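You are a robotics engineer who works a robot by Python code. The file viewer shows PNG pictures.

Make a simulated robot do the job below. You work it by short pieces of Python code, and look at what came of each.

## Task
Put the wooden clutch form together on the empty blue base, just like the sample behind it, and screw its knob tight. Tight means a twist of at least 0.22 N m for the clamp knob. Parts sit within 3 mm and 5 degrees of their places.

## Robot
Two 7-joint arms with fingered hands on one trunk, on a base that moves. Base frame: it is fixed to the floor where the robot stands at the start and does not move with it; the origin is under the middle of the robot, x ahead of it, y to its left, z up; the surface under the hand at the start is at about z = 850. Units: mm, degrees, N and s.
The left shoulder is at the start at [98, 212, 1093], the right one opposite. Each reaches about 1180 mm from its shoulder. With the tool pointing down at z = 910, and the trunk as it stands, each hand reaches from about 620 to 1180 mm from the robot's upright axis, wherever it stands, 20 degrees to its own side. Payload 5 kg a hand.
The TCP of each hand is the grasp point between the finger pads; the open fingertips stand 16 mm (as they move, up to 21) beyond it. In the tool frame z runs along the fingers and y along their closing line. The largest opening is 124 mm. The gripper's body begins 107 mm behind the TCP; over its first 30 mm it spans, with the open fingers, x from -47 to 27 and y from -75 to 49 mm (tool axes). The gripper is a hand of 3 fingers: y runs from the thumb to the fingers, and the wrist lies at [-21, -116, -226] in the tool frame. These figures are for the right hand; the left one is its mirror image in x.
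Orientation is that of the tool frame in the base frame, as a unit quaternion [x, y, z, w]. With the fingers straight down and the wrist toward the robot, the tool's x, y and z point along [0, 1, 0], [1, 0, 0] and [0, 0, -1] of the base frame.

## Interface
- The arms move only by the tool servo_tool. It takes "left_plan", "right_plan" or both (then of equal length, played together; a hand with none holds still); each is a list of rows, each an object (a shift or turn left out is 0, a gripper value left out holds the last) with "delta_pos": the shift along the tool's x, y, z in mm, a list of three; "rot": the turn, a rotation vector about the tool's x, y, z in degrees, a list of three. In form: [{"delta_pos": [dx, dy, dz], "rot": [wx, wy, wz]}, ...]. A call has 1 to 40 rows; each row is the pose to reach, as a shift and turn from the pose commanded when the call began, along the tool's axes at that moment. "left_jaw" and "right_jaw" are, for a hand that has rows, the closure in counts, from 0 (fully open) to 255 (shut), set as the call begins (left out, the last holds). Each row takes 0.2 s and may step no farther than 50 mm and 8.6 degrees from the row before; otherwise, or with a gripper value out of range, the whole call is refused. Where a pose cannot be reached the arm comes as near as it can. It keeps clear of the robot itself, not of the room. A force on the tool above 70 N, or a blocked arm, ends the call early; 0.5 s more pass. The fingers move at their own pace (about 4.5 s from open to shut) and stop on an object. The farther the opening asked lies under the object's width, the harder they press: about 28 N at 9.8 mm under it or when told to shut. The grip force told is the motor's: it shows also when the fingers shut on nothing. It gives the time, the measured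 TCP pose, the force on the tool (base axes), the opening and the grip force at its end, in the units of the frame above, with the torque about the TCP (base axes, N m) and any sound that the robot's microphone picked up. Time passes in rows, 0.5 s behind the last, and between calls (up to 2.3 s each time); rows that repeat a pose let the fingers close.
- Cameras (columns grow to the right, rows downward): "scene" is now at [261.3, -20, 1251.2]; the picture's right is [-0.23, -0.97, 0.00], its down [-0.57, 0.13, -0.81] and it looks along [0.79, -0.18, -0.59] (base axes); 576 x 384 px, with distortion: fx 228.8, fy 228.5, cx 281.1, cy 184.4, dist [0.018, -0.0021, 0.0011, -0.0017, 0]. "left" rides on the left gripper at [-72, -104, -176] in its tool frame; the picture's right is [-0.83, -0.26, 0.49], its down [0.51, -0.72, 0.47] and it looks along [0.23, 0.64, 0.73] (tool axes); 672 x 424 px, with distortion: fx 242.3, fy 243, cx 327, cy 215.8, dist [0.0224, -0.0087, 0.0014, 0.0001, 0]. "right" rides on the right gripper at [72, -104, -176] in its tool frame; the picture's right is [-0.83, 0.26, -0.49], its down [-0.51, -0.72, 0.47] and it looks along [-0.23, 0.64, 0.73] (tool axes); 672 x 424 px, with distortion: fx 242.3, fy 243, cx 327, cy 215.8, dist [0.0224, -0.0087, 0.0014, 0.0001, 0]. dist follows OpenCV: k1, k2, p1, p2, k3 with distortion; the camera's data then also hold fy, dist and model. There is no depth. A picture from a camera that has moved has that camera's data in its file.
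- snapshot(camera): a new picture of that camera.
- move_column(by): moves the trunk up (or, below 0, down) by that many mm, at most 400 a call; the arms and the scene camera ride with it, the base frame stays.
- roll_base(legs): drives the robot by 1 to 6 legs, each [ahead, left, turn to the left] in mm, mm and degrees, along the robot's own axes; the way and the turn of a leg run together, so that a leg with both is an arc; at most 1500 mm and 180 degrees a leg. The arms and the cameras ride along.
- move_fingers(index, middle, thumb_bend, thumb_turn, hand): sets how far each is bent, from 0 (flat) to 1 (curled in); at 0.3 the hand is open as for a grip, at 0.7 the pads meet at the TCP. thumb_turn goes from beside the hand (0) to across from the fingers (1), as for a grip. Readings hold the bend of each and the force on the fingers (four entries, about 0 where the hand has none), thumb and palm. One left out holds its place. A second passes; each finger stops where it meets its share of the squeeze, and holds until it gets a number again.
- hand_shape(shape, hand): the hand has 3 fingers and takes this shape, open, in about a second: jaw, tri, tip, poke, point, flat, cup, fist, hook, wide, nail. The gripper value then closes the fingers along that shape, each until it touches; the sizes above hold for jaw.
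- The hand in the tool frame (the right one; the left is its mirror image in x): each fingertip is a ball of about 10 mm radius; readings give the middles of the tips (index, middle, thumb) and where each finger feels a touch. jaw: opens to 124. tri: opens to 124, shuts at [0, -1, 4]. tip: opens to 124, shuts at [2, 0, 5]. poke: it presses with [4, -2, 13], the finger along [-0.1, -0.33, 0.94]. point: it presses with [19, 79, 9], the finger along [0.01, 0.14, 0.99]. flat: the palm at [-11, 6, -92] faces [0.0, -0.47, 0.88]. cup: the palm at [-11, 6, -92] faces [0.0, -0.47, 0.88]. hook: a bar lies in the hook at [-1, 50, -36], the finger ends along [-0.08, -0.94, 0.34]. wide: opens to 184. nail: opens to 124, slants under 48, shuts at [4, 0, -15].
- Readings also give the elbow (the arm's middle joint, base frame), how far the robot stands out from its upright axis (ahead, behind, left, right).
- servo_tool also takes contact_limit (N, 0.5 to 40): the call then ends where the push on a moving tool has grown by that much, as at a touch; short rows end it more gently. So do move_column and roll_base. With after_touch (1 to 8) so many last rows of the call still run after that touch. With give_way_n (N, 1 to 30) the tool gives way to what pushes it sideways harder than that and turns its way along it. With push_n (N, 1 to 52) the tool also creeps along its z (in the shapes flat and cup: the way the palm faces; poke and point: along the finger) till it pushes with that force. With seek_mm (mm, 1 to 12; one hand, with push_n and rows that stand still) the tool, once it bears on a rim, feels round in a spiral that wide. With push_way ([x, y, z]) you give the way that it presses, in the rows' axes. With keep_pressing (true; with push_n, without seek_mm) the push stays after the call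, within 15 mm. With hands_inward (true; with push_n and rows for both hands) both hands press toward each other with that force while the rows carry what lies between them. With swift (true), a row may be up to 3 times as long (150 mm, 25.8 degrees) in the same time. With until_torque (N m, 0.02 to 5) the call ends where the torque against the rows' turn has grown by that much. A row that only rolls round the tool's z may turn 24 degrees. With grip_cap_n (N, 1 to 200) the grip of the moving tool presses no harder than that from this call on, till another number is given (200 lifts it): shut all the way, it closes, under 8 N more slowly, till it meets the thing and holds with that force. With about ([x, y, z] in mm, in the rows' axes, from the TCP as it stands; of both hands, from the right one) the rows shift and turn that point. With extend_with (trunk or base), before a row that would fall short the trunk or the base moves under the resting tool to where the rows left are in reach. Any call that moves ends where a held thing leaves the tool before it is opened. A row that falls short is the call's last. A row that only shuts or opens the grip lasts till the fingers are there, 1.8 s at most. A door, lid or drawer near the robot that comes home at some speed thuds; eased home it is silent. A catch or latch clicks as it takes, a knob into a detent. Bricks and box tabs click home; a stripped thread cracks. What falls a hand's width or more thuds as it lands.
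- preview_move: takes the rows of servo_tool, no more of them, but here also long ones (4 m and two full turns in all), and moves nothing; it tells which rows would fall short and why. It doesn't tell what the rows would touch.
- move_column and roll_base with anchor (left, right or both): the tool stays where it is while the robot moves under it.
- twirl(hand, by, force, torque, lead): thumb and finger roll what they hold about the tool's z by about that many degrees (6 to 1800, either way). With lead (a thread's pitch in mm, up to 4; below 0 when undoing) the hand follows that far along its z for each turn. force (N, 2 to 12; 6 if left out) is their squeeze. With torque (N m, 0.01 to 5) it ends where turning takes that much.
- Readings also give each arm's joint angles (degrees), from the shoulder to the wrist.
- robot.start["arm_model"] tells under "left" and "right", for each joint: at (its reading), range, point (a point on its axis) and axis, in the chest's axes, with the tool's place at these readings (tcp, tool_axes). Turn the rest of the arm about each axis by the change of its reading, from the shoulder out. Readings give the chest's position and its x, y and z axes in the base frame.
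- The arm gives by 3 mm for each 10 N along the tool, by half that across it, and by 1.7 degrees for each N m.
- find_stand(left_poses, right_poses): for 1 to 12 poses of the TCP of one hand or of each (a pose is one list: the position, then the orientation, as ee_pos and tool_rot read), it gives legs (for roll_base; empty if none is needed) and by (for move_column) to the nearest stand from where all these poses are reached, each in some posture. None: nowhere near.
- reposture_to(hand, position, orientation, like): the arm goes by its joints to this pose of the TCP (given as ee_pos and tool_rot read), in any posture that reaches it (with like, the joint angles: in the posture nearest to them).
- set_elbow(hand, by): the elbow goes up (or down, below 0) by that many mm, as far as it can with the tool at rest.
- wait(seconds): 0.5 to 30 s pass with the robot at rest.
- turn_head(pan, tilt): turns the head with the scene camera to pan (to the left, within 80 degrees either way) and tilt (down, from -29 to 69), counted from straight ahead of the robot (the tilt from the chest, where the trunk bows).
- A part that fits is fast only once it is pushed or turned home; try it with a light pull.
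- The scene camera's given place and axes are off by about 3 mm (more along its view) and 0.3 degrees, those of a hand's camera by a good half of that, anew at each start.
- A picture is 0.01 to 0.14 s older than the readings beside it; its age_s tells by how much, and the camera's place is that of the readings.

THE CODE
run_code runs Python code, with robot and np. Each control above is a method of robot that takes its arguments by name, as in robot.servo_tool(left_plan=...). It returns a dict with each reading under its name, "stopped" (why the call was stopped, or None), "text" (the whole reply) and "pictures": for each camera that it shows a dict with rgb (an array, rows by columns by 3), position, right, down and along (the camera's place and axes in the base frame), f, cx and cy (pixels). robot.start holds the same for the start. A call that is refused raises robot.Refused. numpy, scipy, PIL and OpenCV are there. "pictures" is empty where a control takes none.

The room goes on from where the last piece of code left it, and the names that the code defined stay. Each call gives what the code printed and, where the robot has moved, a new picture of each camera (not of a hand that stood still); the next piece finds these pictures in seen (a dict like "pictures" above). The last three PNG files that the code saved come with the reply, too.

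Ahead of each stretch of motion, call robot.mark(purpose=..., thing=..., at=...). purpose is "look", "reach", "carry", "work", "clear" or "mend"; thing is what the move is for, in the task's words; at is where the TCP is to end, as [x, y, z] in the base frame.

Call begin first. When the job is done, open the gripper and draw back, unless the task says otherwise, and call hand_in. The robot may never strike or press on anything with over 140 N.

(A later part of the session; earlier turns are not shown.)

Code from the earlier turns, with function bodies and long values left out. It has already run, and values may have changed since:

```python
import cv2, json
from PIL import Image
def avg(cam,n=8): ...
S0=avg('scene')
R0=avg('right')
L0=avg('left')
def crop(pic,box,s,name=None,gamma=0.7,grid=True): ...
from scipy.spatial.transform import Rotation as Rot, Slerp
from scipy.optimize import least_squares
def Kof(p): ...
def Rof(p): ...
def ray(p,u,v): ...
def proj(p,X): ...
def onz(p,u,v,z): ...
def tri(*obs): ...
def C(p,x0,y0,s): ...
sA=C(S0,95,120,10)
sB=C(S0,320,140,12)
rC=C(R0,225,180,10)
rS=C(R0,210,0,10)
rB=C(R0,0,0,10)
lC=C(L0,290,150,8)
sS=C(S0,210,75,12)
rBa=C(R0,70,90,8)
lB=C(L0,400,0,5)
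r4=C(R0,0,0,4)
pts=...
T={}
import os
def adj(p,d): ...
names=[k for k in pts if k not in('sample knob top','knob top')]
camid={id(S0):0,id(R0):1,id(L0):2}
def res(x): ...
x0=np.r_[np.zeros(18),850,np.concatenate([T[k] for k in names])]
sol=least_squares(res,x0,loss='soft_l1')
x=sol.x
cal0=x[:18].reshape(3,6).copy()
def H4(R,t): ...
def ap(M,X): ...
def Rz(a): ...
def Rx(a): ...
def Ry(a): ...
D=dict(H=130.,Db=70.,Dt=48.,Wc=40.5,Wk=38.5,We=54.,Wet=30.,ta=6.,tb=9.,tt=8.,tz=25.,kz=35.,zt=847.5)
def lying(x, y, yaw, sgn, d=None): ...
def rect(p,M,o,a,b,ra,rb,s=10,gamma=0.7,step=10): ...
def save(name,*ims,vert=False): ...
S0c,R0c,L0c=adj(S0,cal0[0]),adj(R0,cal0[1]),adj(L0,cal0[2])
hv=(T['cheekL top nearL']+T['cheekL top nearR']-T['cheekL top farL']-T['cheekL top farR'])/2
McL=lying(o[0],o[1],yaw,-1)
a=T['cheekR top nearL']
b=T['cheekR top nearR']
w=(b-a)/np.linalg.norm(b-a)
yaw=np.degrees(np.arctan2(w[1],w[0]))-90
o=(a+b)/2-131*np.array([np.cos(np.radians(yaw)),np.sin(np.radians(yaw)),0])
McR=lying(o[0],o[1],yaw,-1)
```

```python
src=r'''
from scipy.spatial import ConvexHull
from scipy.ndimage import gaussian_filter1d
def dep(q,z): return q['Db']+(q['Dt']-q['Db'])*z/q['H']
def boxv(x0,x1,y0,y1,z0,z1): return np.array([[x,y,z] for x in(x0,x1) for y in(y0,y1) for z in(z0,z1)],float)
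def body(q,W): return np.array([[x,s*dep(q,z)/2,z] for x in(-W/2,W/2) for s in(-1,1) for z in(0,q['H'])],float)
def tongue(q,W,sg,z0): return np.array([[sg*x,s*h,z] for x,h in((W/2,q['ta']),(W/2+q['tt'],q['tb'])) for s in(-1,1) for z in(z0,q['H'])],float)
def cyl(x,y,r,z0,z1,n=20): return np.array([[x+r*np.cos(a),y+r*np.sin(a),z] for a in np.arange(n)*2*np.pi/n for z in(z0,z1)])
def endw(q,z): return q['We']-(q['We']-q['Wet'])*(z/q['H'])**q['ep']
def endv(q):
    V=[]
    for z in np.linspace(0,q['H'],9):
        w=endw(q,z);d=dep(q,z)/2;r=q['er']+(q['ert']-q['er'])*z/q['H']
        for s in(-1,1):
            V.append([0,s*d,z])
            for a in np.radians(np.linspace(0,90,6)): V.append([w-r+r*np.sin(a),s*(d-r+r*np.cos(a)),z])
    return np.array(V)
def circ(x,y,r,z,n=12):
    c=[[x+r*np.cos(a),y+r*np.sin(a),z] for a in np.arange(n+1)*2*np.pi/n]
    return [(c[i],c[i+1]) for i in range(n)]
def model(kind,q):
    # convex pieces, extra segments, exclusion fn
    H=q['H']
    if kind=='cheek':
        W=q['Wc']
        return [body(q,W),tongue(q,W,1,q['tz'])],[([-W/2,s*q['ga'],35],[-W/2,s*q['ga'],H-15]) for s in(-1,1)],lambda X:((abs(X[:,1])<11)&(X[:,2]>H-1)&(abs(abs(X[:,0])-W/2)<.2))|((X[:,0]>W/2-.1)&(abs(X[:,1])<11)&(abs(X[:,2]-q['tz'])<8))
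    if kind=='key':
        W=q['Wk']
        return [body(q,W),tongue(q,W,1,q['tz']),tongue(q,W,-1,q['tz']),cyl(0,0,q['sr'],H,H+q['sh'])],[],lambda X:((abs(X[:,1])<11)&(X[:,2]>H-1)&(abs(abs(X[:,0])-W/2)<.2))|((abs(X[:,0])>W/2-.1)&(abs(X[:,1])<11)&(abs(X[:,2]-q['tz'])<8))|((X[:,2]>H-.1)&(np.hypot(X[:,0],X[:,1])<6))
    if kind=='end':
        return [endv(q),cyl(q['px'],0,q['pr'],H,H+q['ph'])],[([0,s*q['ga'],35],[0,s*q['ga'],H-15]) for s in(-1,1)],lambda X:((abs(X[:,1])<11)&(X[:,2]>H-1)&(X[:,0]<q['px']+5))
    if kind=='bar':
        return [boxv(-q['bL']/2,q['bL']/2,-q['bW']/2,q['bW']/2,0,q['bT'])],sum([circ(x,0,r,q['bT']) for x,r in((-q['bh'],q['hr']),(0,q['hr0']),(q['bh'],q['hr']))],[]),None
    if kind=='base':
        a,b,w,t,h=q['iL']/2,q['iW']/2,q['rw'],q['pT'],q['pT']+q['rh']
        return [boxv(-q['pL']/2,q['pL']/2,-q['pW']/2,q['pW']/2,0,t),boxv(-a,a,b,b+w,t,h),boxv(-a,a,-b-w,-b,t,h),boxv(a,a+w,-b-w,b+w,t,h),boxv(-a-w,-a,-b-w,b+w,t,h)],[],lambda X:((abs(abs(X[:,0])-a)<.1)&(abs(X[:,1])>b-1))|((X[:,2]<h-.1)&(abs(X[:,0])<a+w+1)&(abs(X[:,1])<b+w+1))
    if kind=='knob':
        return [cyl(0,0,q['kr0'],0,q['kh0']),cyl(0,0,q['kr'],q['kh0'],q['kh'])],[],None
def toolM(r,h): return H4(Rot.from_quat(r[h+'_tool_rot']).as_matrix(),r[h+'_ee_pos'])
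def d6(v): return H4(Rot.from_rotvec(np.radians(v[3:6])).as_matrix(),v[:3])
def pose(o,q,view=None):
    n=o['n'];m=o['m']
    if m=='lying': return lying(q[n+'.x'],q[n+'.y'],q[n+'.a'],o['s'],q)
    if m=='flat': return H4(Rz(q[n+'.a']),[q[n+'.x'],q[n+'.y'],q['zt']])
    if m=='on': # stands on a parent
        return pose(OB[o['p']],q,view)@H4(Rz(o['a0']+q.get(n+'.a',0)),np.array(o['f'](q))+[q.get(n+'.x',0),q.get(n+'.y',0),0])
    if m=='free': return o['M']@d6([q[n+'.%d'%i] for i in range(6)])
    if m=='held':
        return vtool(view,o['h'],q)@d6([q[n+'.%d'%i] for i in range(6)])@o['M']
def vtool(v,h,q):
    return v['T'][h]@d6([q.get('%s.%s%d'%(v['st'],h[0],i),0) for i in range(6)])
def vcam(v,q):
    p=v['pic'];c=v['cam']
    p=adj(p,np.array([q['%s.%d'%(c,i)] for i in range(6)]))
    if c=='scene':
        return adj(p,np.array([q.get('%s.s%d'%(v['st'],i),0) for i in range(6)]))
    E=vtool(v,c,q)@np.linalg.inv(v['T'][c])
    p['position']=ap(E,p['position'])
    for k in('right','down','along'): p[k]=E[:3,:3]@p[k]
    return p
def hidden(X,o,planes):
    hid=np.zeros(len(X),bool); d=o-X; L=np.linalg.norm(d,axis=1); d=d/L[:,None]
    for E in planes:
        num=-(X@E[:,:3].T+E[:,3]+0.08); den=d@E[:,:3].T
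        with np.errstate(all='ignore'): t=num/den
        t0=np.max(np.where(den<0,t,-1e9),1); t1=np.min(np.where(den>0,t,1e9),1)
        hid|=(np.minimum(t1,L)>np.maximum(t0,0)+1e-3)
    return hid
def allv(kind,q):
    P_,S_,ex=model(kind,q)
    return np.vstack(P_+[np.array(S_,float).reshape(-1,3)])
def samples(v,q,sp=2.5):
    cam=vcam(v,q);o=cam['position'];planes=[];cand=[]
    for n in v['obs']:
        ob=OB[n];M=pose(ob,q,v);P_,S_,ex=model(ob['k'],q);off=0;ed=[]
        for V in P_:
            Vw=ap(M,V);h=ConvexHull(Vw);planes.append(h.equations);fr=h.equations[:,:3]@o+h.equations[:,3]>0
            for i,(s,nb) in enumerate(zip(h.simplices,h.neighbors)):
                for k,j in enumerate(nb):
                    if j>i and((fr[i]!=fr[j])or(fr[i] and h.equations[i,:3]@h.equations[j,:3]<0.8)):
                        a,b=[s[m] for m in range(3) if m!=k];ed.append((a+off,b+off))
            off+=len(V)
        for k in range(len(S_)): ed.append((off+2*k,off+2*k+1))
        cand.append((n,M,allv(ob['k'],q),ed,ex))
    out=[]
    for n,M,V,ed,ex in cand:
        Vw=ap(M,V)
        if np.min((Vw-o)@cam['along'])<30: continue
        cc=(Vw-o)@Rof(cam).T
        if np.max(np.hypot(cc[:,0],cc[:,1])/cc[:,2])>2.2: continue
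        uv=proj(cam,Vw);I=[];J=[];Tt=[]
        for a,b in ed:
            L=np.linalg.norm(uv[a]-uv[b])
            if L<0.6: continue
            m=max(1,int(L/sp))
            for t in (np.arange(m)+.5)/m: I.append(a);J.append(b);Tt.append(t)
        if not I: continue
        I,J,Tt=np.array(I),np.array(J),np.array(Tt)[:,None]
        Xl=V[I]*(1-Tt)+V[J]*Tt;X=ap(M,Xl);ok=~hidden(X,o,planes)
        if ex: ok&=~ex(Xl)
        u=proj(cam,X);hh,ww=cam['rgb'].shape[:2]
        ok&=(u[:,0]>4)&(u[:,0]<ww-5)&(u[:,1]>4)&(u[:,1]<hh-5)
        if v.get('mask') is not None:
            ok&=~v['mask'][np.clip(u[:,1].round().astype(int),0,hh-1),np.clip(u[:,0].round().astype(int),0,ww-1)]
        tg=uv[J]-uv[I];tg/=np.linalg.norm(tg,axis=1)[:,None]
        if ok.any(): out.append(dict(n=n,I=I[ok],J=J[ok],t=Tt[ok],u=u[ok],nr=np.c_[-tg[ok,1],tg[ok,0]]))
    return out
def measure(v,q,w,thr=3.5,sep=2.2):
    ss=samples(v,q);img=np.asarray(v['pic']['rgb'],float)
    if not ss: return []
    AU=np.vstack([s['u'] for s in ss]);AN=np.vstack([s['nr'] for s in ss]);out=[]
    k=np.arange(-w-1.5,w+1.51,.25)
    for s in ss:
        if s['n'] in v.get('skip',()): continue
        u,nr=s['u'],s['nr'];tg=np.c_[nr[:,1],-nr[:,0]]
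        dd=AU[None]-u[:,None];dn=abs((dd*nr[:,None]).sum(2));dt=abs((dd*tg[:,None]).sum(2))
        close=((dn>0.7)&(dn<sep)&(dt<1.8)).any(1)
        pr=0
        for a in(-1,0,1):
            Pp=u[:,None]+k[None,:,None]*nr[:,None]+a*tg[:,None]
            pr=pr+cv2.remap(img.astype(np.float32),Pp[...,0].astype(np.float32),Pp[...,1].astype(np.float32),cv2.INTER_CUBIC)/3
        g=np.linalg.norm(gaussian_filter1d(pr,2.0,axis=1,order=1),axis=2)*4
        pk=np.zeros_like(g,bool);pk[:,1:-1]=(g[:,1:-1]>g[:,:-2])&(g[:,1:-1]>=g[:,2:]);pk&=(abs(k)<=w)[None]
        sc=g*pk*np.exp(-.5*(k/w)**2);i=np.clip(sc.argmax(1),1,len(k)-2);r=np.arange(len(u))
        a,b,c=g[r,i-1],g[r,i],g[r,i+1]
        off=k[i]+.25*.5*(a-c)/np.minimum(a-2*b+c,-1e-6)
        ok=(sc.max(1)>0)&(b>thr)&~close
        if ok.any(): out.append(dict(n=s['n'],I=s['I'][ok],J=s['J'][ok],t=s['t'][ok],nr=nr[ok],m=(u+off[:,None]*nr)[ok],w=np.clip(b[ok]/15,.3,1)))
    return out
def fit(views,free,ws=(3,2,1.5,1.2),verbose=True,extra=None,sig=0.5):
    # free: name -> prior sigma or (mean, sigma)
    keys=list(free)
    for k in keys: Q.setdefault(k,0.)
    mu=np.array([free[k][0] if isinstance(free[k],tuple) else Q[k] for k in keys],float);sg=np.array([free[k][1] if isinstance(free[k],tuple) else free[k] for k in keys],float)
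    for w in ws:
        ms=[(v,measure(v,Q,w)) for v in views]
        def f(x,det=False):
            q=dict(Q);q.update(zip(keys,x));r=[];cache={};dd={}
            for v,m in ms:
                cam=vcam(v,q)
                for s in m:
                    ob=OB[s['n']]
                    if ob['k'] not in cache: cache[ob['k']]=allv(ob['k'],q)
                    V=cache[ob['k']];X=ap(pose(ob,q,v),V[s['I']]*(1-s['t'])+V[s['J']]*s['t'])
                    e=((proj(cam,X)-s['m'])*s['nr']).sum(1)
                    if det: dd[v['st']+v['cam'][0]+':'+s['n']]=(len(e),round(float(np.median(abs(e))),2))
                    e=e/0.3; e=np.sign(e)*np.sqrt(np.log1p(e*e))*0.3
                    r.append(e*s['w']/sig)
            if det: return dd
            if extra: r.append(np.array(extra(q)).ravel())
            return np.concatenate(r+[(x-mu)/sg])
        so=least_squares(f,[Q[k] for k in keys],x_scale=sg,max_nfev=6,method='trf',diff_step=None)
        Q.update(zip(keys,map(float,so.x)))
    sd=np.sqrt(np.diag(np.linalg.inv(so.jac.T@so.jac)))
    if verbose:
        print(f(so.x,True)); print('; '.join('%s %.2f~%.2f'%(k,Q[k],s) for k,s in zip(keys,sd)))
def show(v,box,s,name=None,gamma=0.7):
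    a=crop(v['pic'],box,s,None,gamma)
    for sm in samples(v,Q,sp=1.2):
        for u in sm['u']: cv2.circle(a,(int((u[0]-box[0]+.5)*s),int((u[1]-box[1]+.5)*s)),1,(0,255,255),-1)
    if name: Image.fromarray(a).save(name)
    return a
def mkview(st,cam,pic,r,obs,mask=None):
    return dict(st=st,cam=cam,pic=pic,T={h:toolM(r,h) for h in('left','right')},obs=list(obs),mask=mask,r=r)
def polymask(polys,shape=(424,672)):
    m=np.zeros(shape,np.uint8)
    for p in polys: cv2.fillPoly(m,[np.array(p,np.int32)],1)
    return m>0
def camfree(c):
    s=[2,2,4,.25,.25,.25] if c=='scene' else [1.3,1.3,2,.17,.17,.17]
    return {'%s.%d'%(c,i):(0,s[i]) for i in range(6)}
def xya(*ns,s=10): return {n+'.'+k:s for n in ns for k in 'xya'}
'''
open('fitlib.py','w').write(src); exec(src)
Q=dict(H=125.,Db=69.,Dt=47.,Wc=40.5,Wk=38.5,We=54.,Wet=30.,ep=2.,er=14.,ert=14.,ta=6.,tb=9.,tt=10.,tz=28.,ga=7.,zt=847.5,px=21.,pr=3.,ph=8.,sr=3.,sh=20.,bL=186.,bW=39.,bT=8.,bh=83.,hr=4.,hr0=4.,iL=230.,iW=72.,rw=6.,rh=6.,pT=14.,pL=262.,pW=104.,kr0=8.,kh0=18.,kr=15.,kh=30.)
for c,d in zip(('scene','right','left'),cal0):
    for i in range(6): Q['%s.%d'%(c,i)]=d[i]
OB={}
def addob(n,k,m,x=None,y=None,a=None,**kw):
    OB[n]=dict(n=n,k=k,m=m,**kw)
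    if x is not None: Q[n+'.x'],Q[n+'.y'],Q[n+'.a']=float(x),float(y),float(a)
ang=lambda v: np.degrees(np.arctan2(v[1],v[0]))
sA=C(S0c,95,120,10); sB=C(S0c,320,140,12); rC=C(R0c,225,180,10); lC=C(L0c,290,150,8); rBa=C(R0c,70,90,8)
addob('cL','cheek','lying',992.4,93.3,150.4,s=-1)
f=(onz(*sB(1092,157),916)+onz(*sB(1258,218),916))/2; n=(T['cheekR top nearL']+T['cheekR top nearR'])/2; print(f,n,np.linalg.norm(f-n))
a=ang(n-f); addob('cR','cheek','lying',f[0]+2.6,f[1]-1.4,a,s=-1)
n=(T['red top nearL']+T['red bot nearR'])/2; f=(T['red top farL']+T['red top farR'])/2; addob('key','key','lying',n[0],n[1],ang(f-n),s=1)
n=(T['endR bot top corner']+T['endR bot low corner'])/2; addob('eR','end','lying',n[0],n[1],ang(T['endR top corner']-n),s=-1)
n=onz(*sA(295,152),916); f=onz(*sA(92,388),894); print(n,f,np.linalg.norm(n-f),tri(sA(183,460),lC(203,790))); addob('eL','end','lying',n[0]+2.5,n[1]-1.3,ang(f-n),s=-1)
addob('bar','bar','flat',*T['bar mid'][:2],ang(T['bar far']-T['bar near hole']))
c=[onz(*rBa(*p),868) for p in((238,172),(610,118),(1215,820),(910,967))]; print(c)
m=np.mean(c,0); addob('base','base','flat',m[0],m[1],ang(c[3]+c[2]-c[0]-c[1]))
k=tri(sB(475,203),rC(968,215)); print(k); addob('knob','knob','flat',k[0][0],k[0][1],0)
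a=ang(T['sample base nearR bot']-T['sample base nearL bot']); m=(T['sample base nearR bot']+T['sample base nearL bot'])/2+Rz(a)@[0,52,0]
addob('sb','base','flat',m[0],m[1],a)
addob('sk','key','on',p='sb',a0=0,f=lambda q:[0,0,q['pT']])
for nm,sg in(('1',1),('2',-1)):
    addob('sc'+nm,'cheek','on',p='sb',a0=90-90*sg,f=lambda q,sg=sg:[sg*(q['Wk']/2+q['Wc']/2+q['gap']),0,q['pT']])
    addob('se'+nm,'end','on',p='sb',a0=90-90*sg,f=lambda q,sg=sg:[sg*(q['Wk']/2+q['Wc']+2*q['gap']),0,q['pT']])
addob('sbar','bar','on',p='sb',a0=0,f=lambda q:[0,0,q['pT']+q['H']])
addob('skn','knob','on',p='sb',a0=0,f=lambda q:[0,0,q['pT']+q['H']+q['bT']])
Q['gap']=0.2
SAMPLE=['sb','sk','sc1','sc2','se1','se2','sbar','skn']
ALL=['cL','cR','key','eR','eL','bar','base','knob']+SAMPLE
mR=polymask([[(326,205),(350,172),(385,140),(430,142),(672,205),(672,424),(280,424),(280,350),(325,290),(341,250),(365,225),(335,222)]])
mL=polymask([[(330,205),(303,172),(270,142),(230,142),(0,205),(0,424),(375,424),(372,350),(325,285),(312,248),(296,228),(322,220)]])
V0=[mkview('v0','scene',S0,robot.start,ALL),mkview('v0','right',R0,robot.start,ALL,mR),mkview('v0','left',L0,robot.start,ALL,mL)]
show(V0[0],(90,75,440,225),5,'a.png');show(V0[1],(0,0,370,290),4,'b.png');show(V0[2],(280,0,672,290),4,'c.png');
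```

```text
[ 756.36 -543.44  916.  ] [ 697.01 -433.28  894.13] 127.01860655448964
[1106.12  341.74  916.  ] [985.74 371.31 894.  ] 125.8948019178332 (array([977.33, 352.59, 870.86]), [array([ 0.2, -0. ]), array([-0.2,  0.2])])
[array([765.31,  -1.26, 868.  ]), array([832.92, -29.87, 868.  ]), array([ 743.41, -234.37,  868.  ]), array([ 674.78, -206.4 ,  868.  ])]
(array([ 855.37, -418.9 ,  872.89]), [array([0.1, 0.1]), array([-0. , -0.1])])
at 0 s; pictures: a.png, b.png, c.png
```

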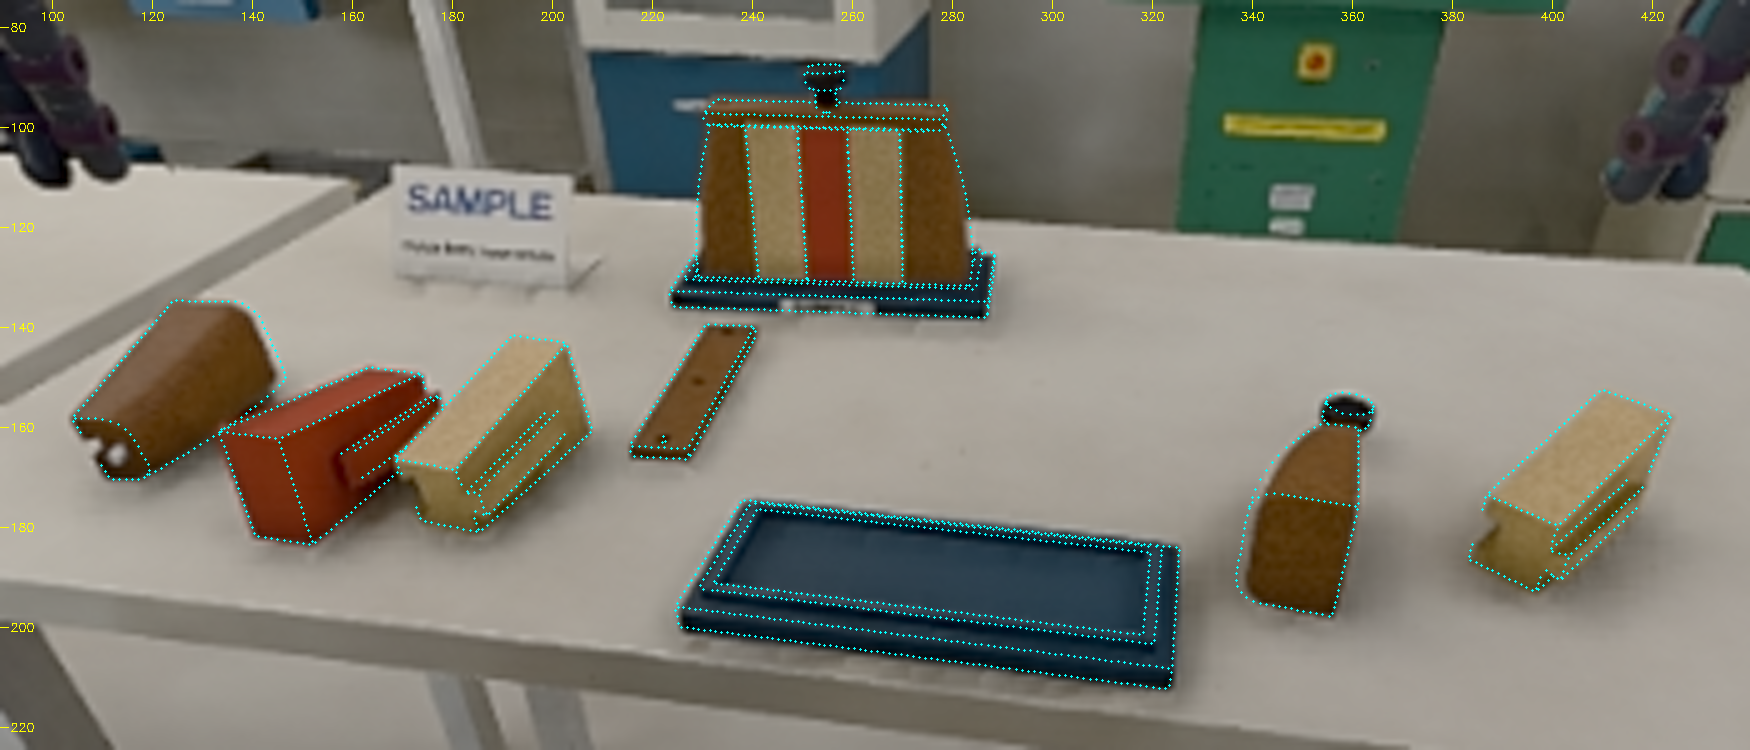

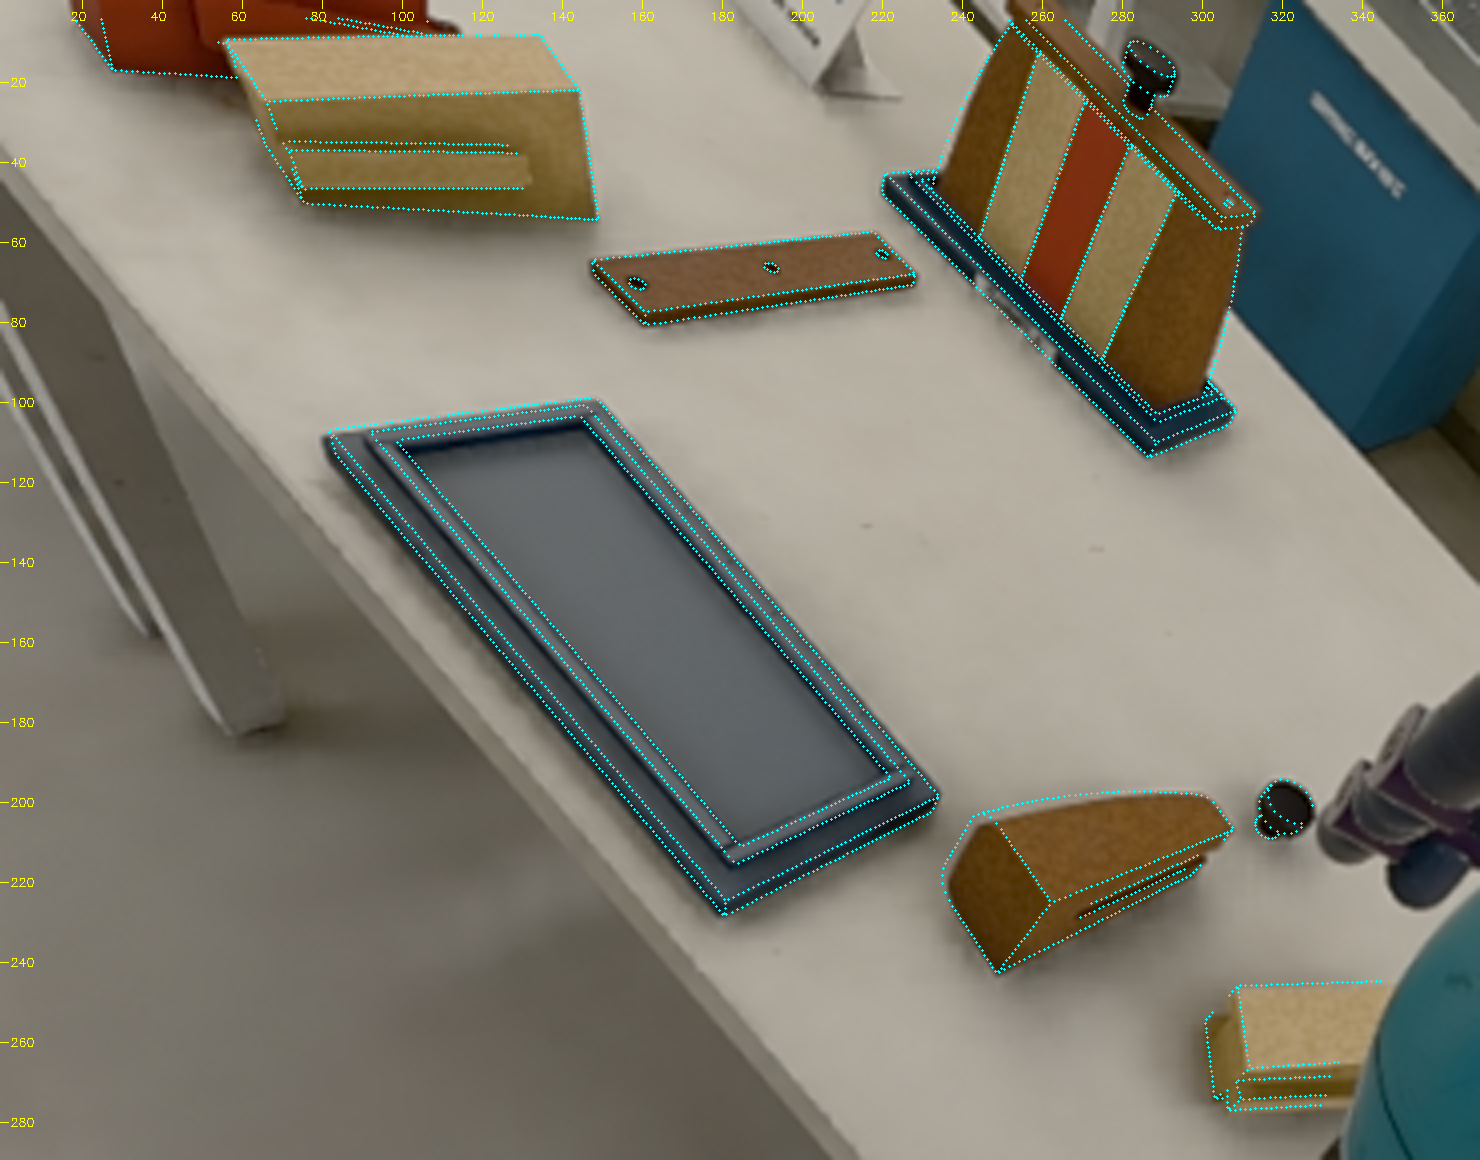

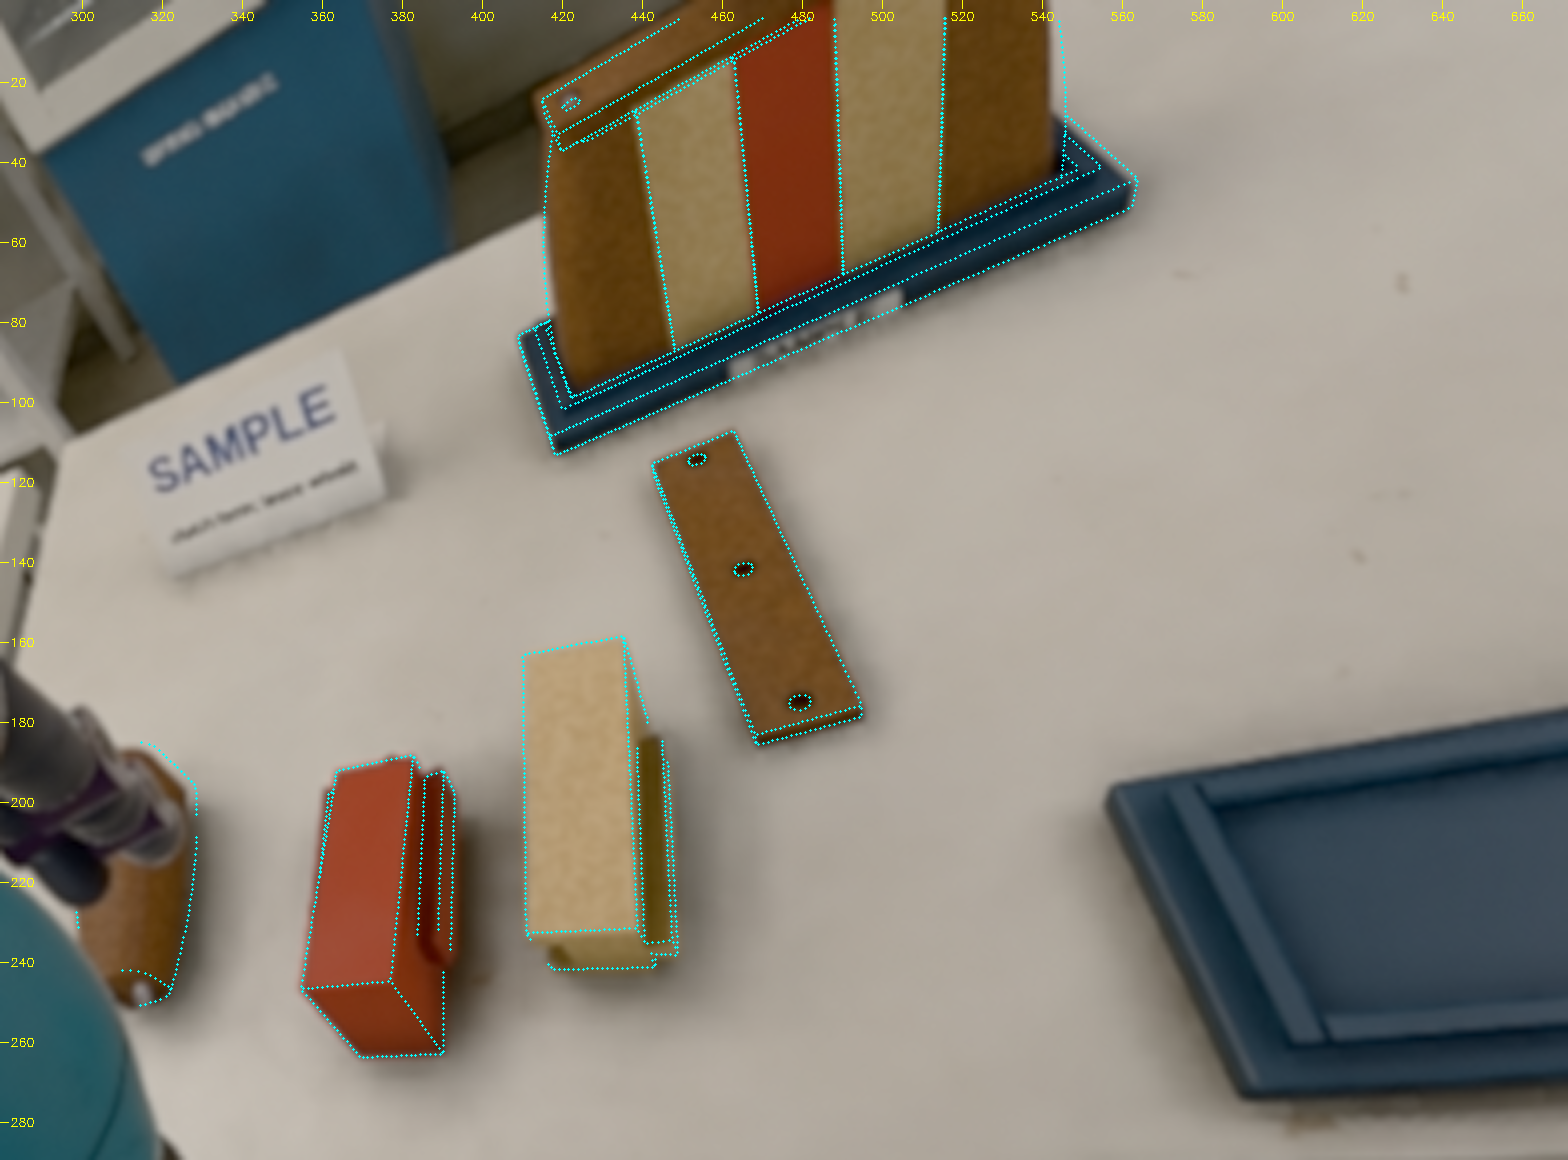

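```python
src=src.replace('''        if np.min((Vw-o)@cam['along'])<30: continue
        cc=(Vw-o)@Rof(cam).T
        if np.max(np.hypot(cc[:,0],cc[:,1])/cc[:,2])>2.2: continue
        uv=proj(cam,Vw);I=[];J=[];Tt=[]
        for a,b in ed:
            L=np.linalg.norm(uv[a]-uv[b])
''','''        dirs=(Vw-o)/np.linalg.norm(Vw-o,axis=1)[:,None];I=[];J=[];Tt=[]
        for a,b in ed:
            L=np.linalg.norm(dirs[a]-dirs[b])*cam['f']*1.2
''').replace('''        u=proj(cam,X);hh,ww''','''        cc=(X-o)@Rof(cam).T;ok&=(cc[:,2]>20)&(np.hypot(cc[:,0],cc[:,1])<1.9*cc[:,2])
        u=proj(cam,X);hh,ww''').replace("tg=uv[J]-uv[I];","tg=proj(cam,X+1e-3*(Vw[J]-Vw[I]))-u;")
open('fitlib.py','w').write(src); exec(src)
import time;t=time.time()
Q.update(We=51,iL=224,iW=74,er=18,ert=16,rw=7)
DIMS={k:3 for k in 'H Db Dt Wc Wk We Wet er ert ta tb tt bL bW bT bh hr hr0 iL iW rw rh pT pL pW kr0 kh0 kr kh'.split()}; DIMS['ep']=.5; DIMS['gap']=(0.2,.3)
CAMS={**camfree('scene'),**camfree('left'),**camfree('right')}
fit(V0,{**DIMS,**CAMS,'zt':(850,3),**xya('cL','cR','key','eR','eL','bar','base','sb'),'knob.x':5,'knob.y':5},ws=(2,1.5,1.2))
print(time.time()-t)
show(V0[0],(90,75,440,225),5,'a.png');show(V0[1],(0,0,370,290),4,'b.png');show(V0[2],(280,0,672,290),4,'c.png');
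```

```text
{'v0s:cL': (56, 0.1), 'v0s:cR': (53, 0.1), 'v0s:key': (41, 0.18), 'v0s:eR': (43, 0.1), 'v0s:eL': (38, 0.11), 'v0s:bar': (15, 0.1), 'v0s:base': (113, 0.14), 'v0s:knob': (6, 0.16), 'v0s:sb': (90, 0.27), 'v0s:sk': (24, 0.05), 'v0s:sc1': (24, 0.05), 'v0s:sc2': (23, 0.09), 'v0s:se1': (19, 0.11), 'v0s:se2': (17, 0.06), 'v0s:sbar': (39, 0.16), 'v0r:cL': (111, 0.11), 'v0r:cR': (66, 0.1), 'v0r:key': (13, 0.26), 'v0r:eR': (101, 0.14), 'v0r:bar': (75, 0.08), 'v0r:base': (385, 0.16), 'v0r:knob': (16, 0.07), 'v0r:sb': (75, 0.2), 'v0r:sk': (28, 0.07), 'v0r:sc1': (28, 0.1), 'v0r:sc2': (28, 0.09), 'v0r:se1': (27, 0.15), 'v0r:se2': (22, 0.07), 'v0r:sbar': (40, 0.13), 'v0r:skn': (25, 0.13), 'v0l:cL': (72, 0.15), 'v0l:key': (117, 0.29), 'v0l:eL': (31, 0.26), 'v0l:bar': (89, 0.11), 'v0l:base': (178, 0.13), 'v0l:sb': (92, 0.19), 'v0l:sk': (35, 0.08), 'v0l:sc1': (31, 0.16), 'v0l:sc2': (35, 0.14), 'v0l:se1': (21, 0.13), 'v0l:se2': (29, 0.11), 'v0l:sbar': (27, 0.16)}
H 126.40~0.41; Db 70.03~0.30; Dt 48.44~0.32; Wc 40.28~0.17; Wk 39.59~0.22; We 49.55~0.42; Wet 31.82~1.08; er 16.71~1.03; ert 15.44~1.95; ta 6.44~0.45; tb 8.80~0.19; tt 9.30~0.21; bL 187.56~0.82; bW 39.92~0.26; bT 9.53~0.22; bh 81.81~0.59; hr 4.41~0.40; hr0 3.77~0.79; iL 226.07~0.67; iW 75.96~0.30; rw 6.14~0.13; rh 8.86~0.24; pT 14.09~0.19; pL 259.00~0.70; pW 108.88~0.33; kr0 7.46~0.84; kh0 17.52~0.77; kr 16.96~0.50; kh 27.69~0.45; ep 2.02~0.14; gap 0.15~0.10; scene.0 -2.85~1.20; scene.1 1.39~1.08; scene.2 3.99~1.43; scene.3 -0.26~0.06; scene.4 -0.24~0.09; scene.5 -0.17~0.06; left.0 0.51~1.11; left.1 -0.50~0.97; left.2 -0.93~1.26; left.3 -0.25~0.08; left.4 0.11~0.08; left.5 0.06~0.08; right.0 0.80~1.02; right.1 -0.29~1.01; right.2 -0.84~1.30; right.3 0.10~0.07; right.4 -0.11~0.07; right.5 0.20~0.08; zt 848.20~1.46; cL.x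 989.36~1.58; cL.y 92.33~1.17; cL.a 150.39~0.22; cR.x 756.52~1.49; cR.y -543.79~1.60; cR.a 118.29~0.34; key.x 893.31~1.45; key.y 245.34~1.33; key.a -25.94~0.28; eR.x 689.29~1.18; eR.y -325.64~1.12; eR.a -31.08~0.29; eL.x 1105.45~2.03; eL.y 340.34~1.74; eL.a 166.83~0.52; bar.x 1023.36~1.66; bar.y -0.18~1.14; bar.a -18.42~0.16; base.x 752.24~1.16; base.y -118.80~0.91; base.a -113.20~0.11; sb.x 1186.78~2.01; sb.y -124.65~1.31; sb.a -107.64~0.16; knob.x 854.11~1.57; knob.y -418.15~1.46
7.422544717788696
at 0 s; pictures: a.png, b.png, c.png
```

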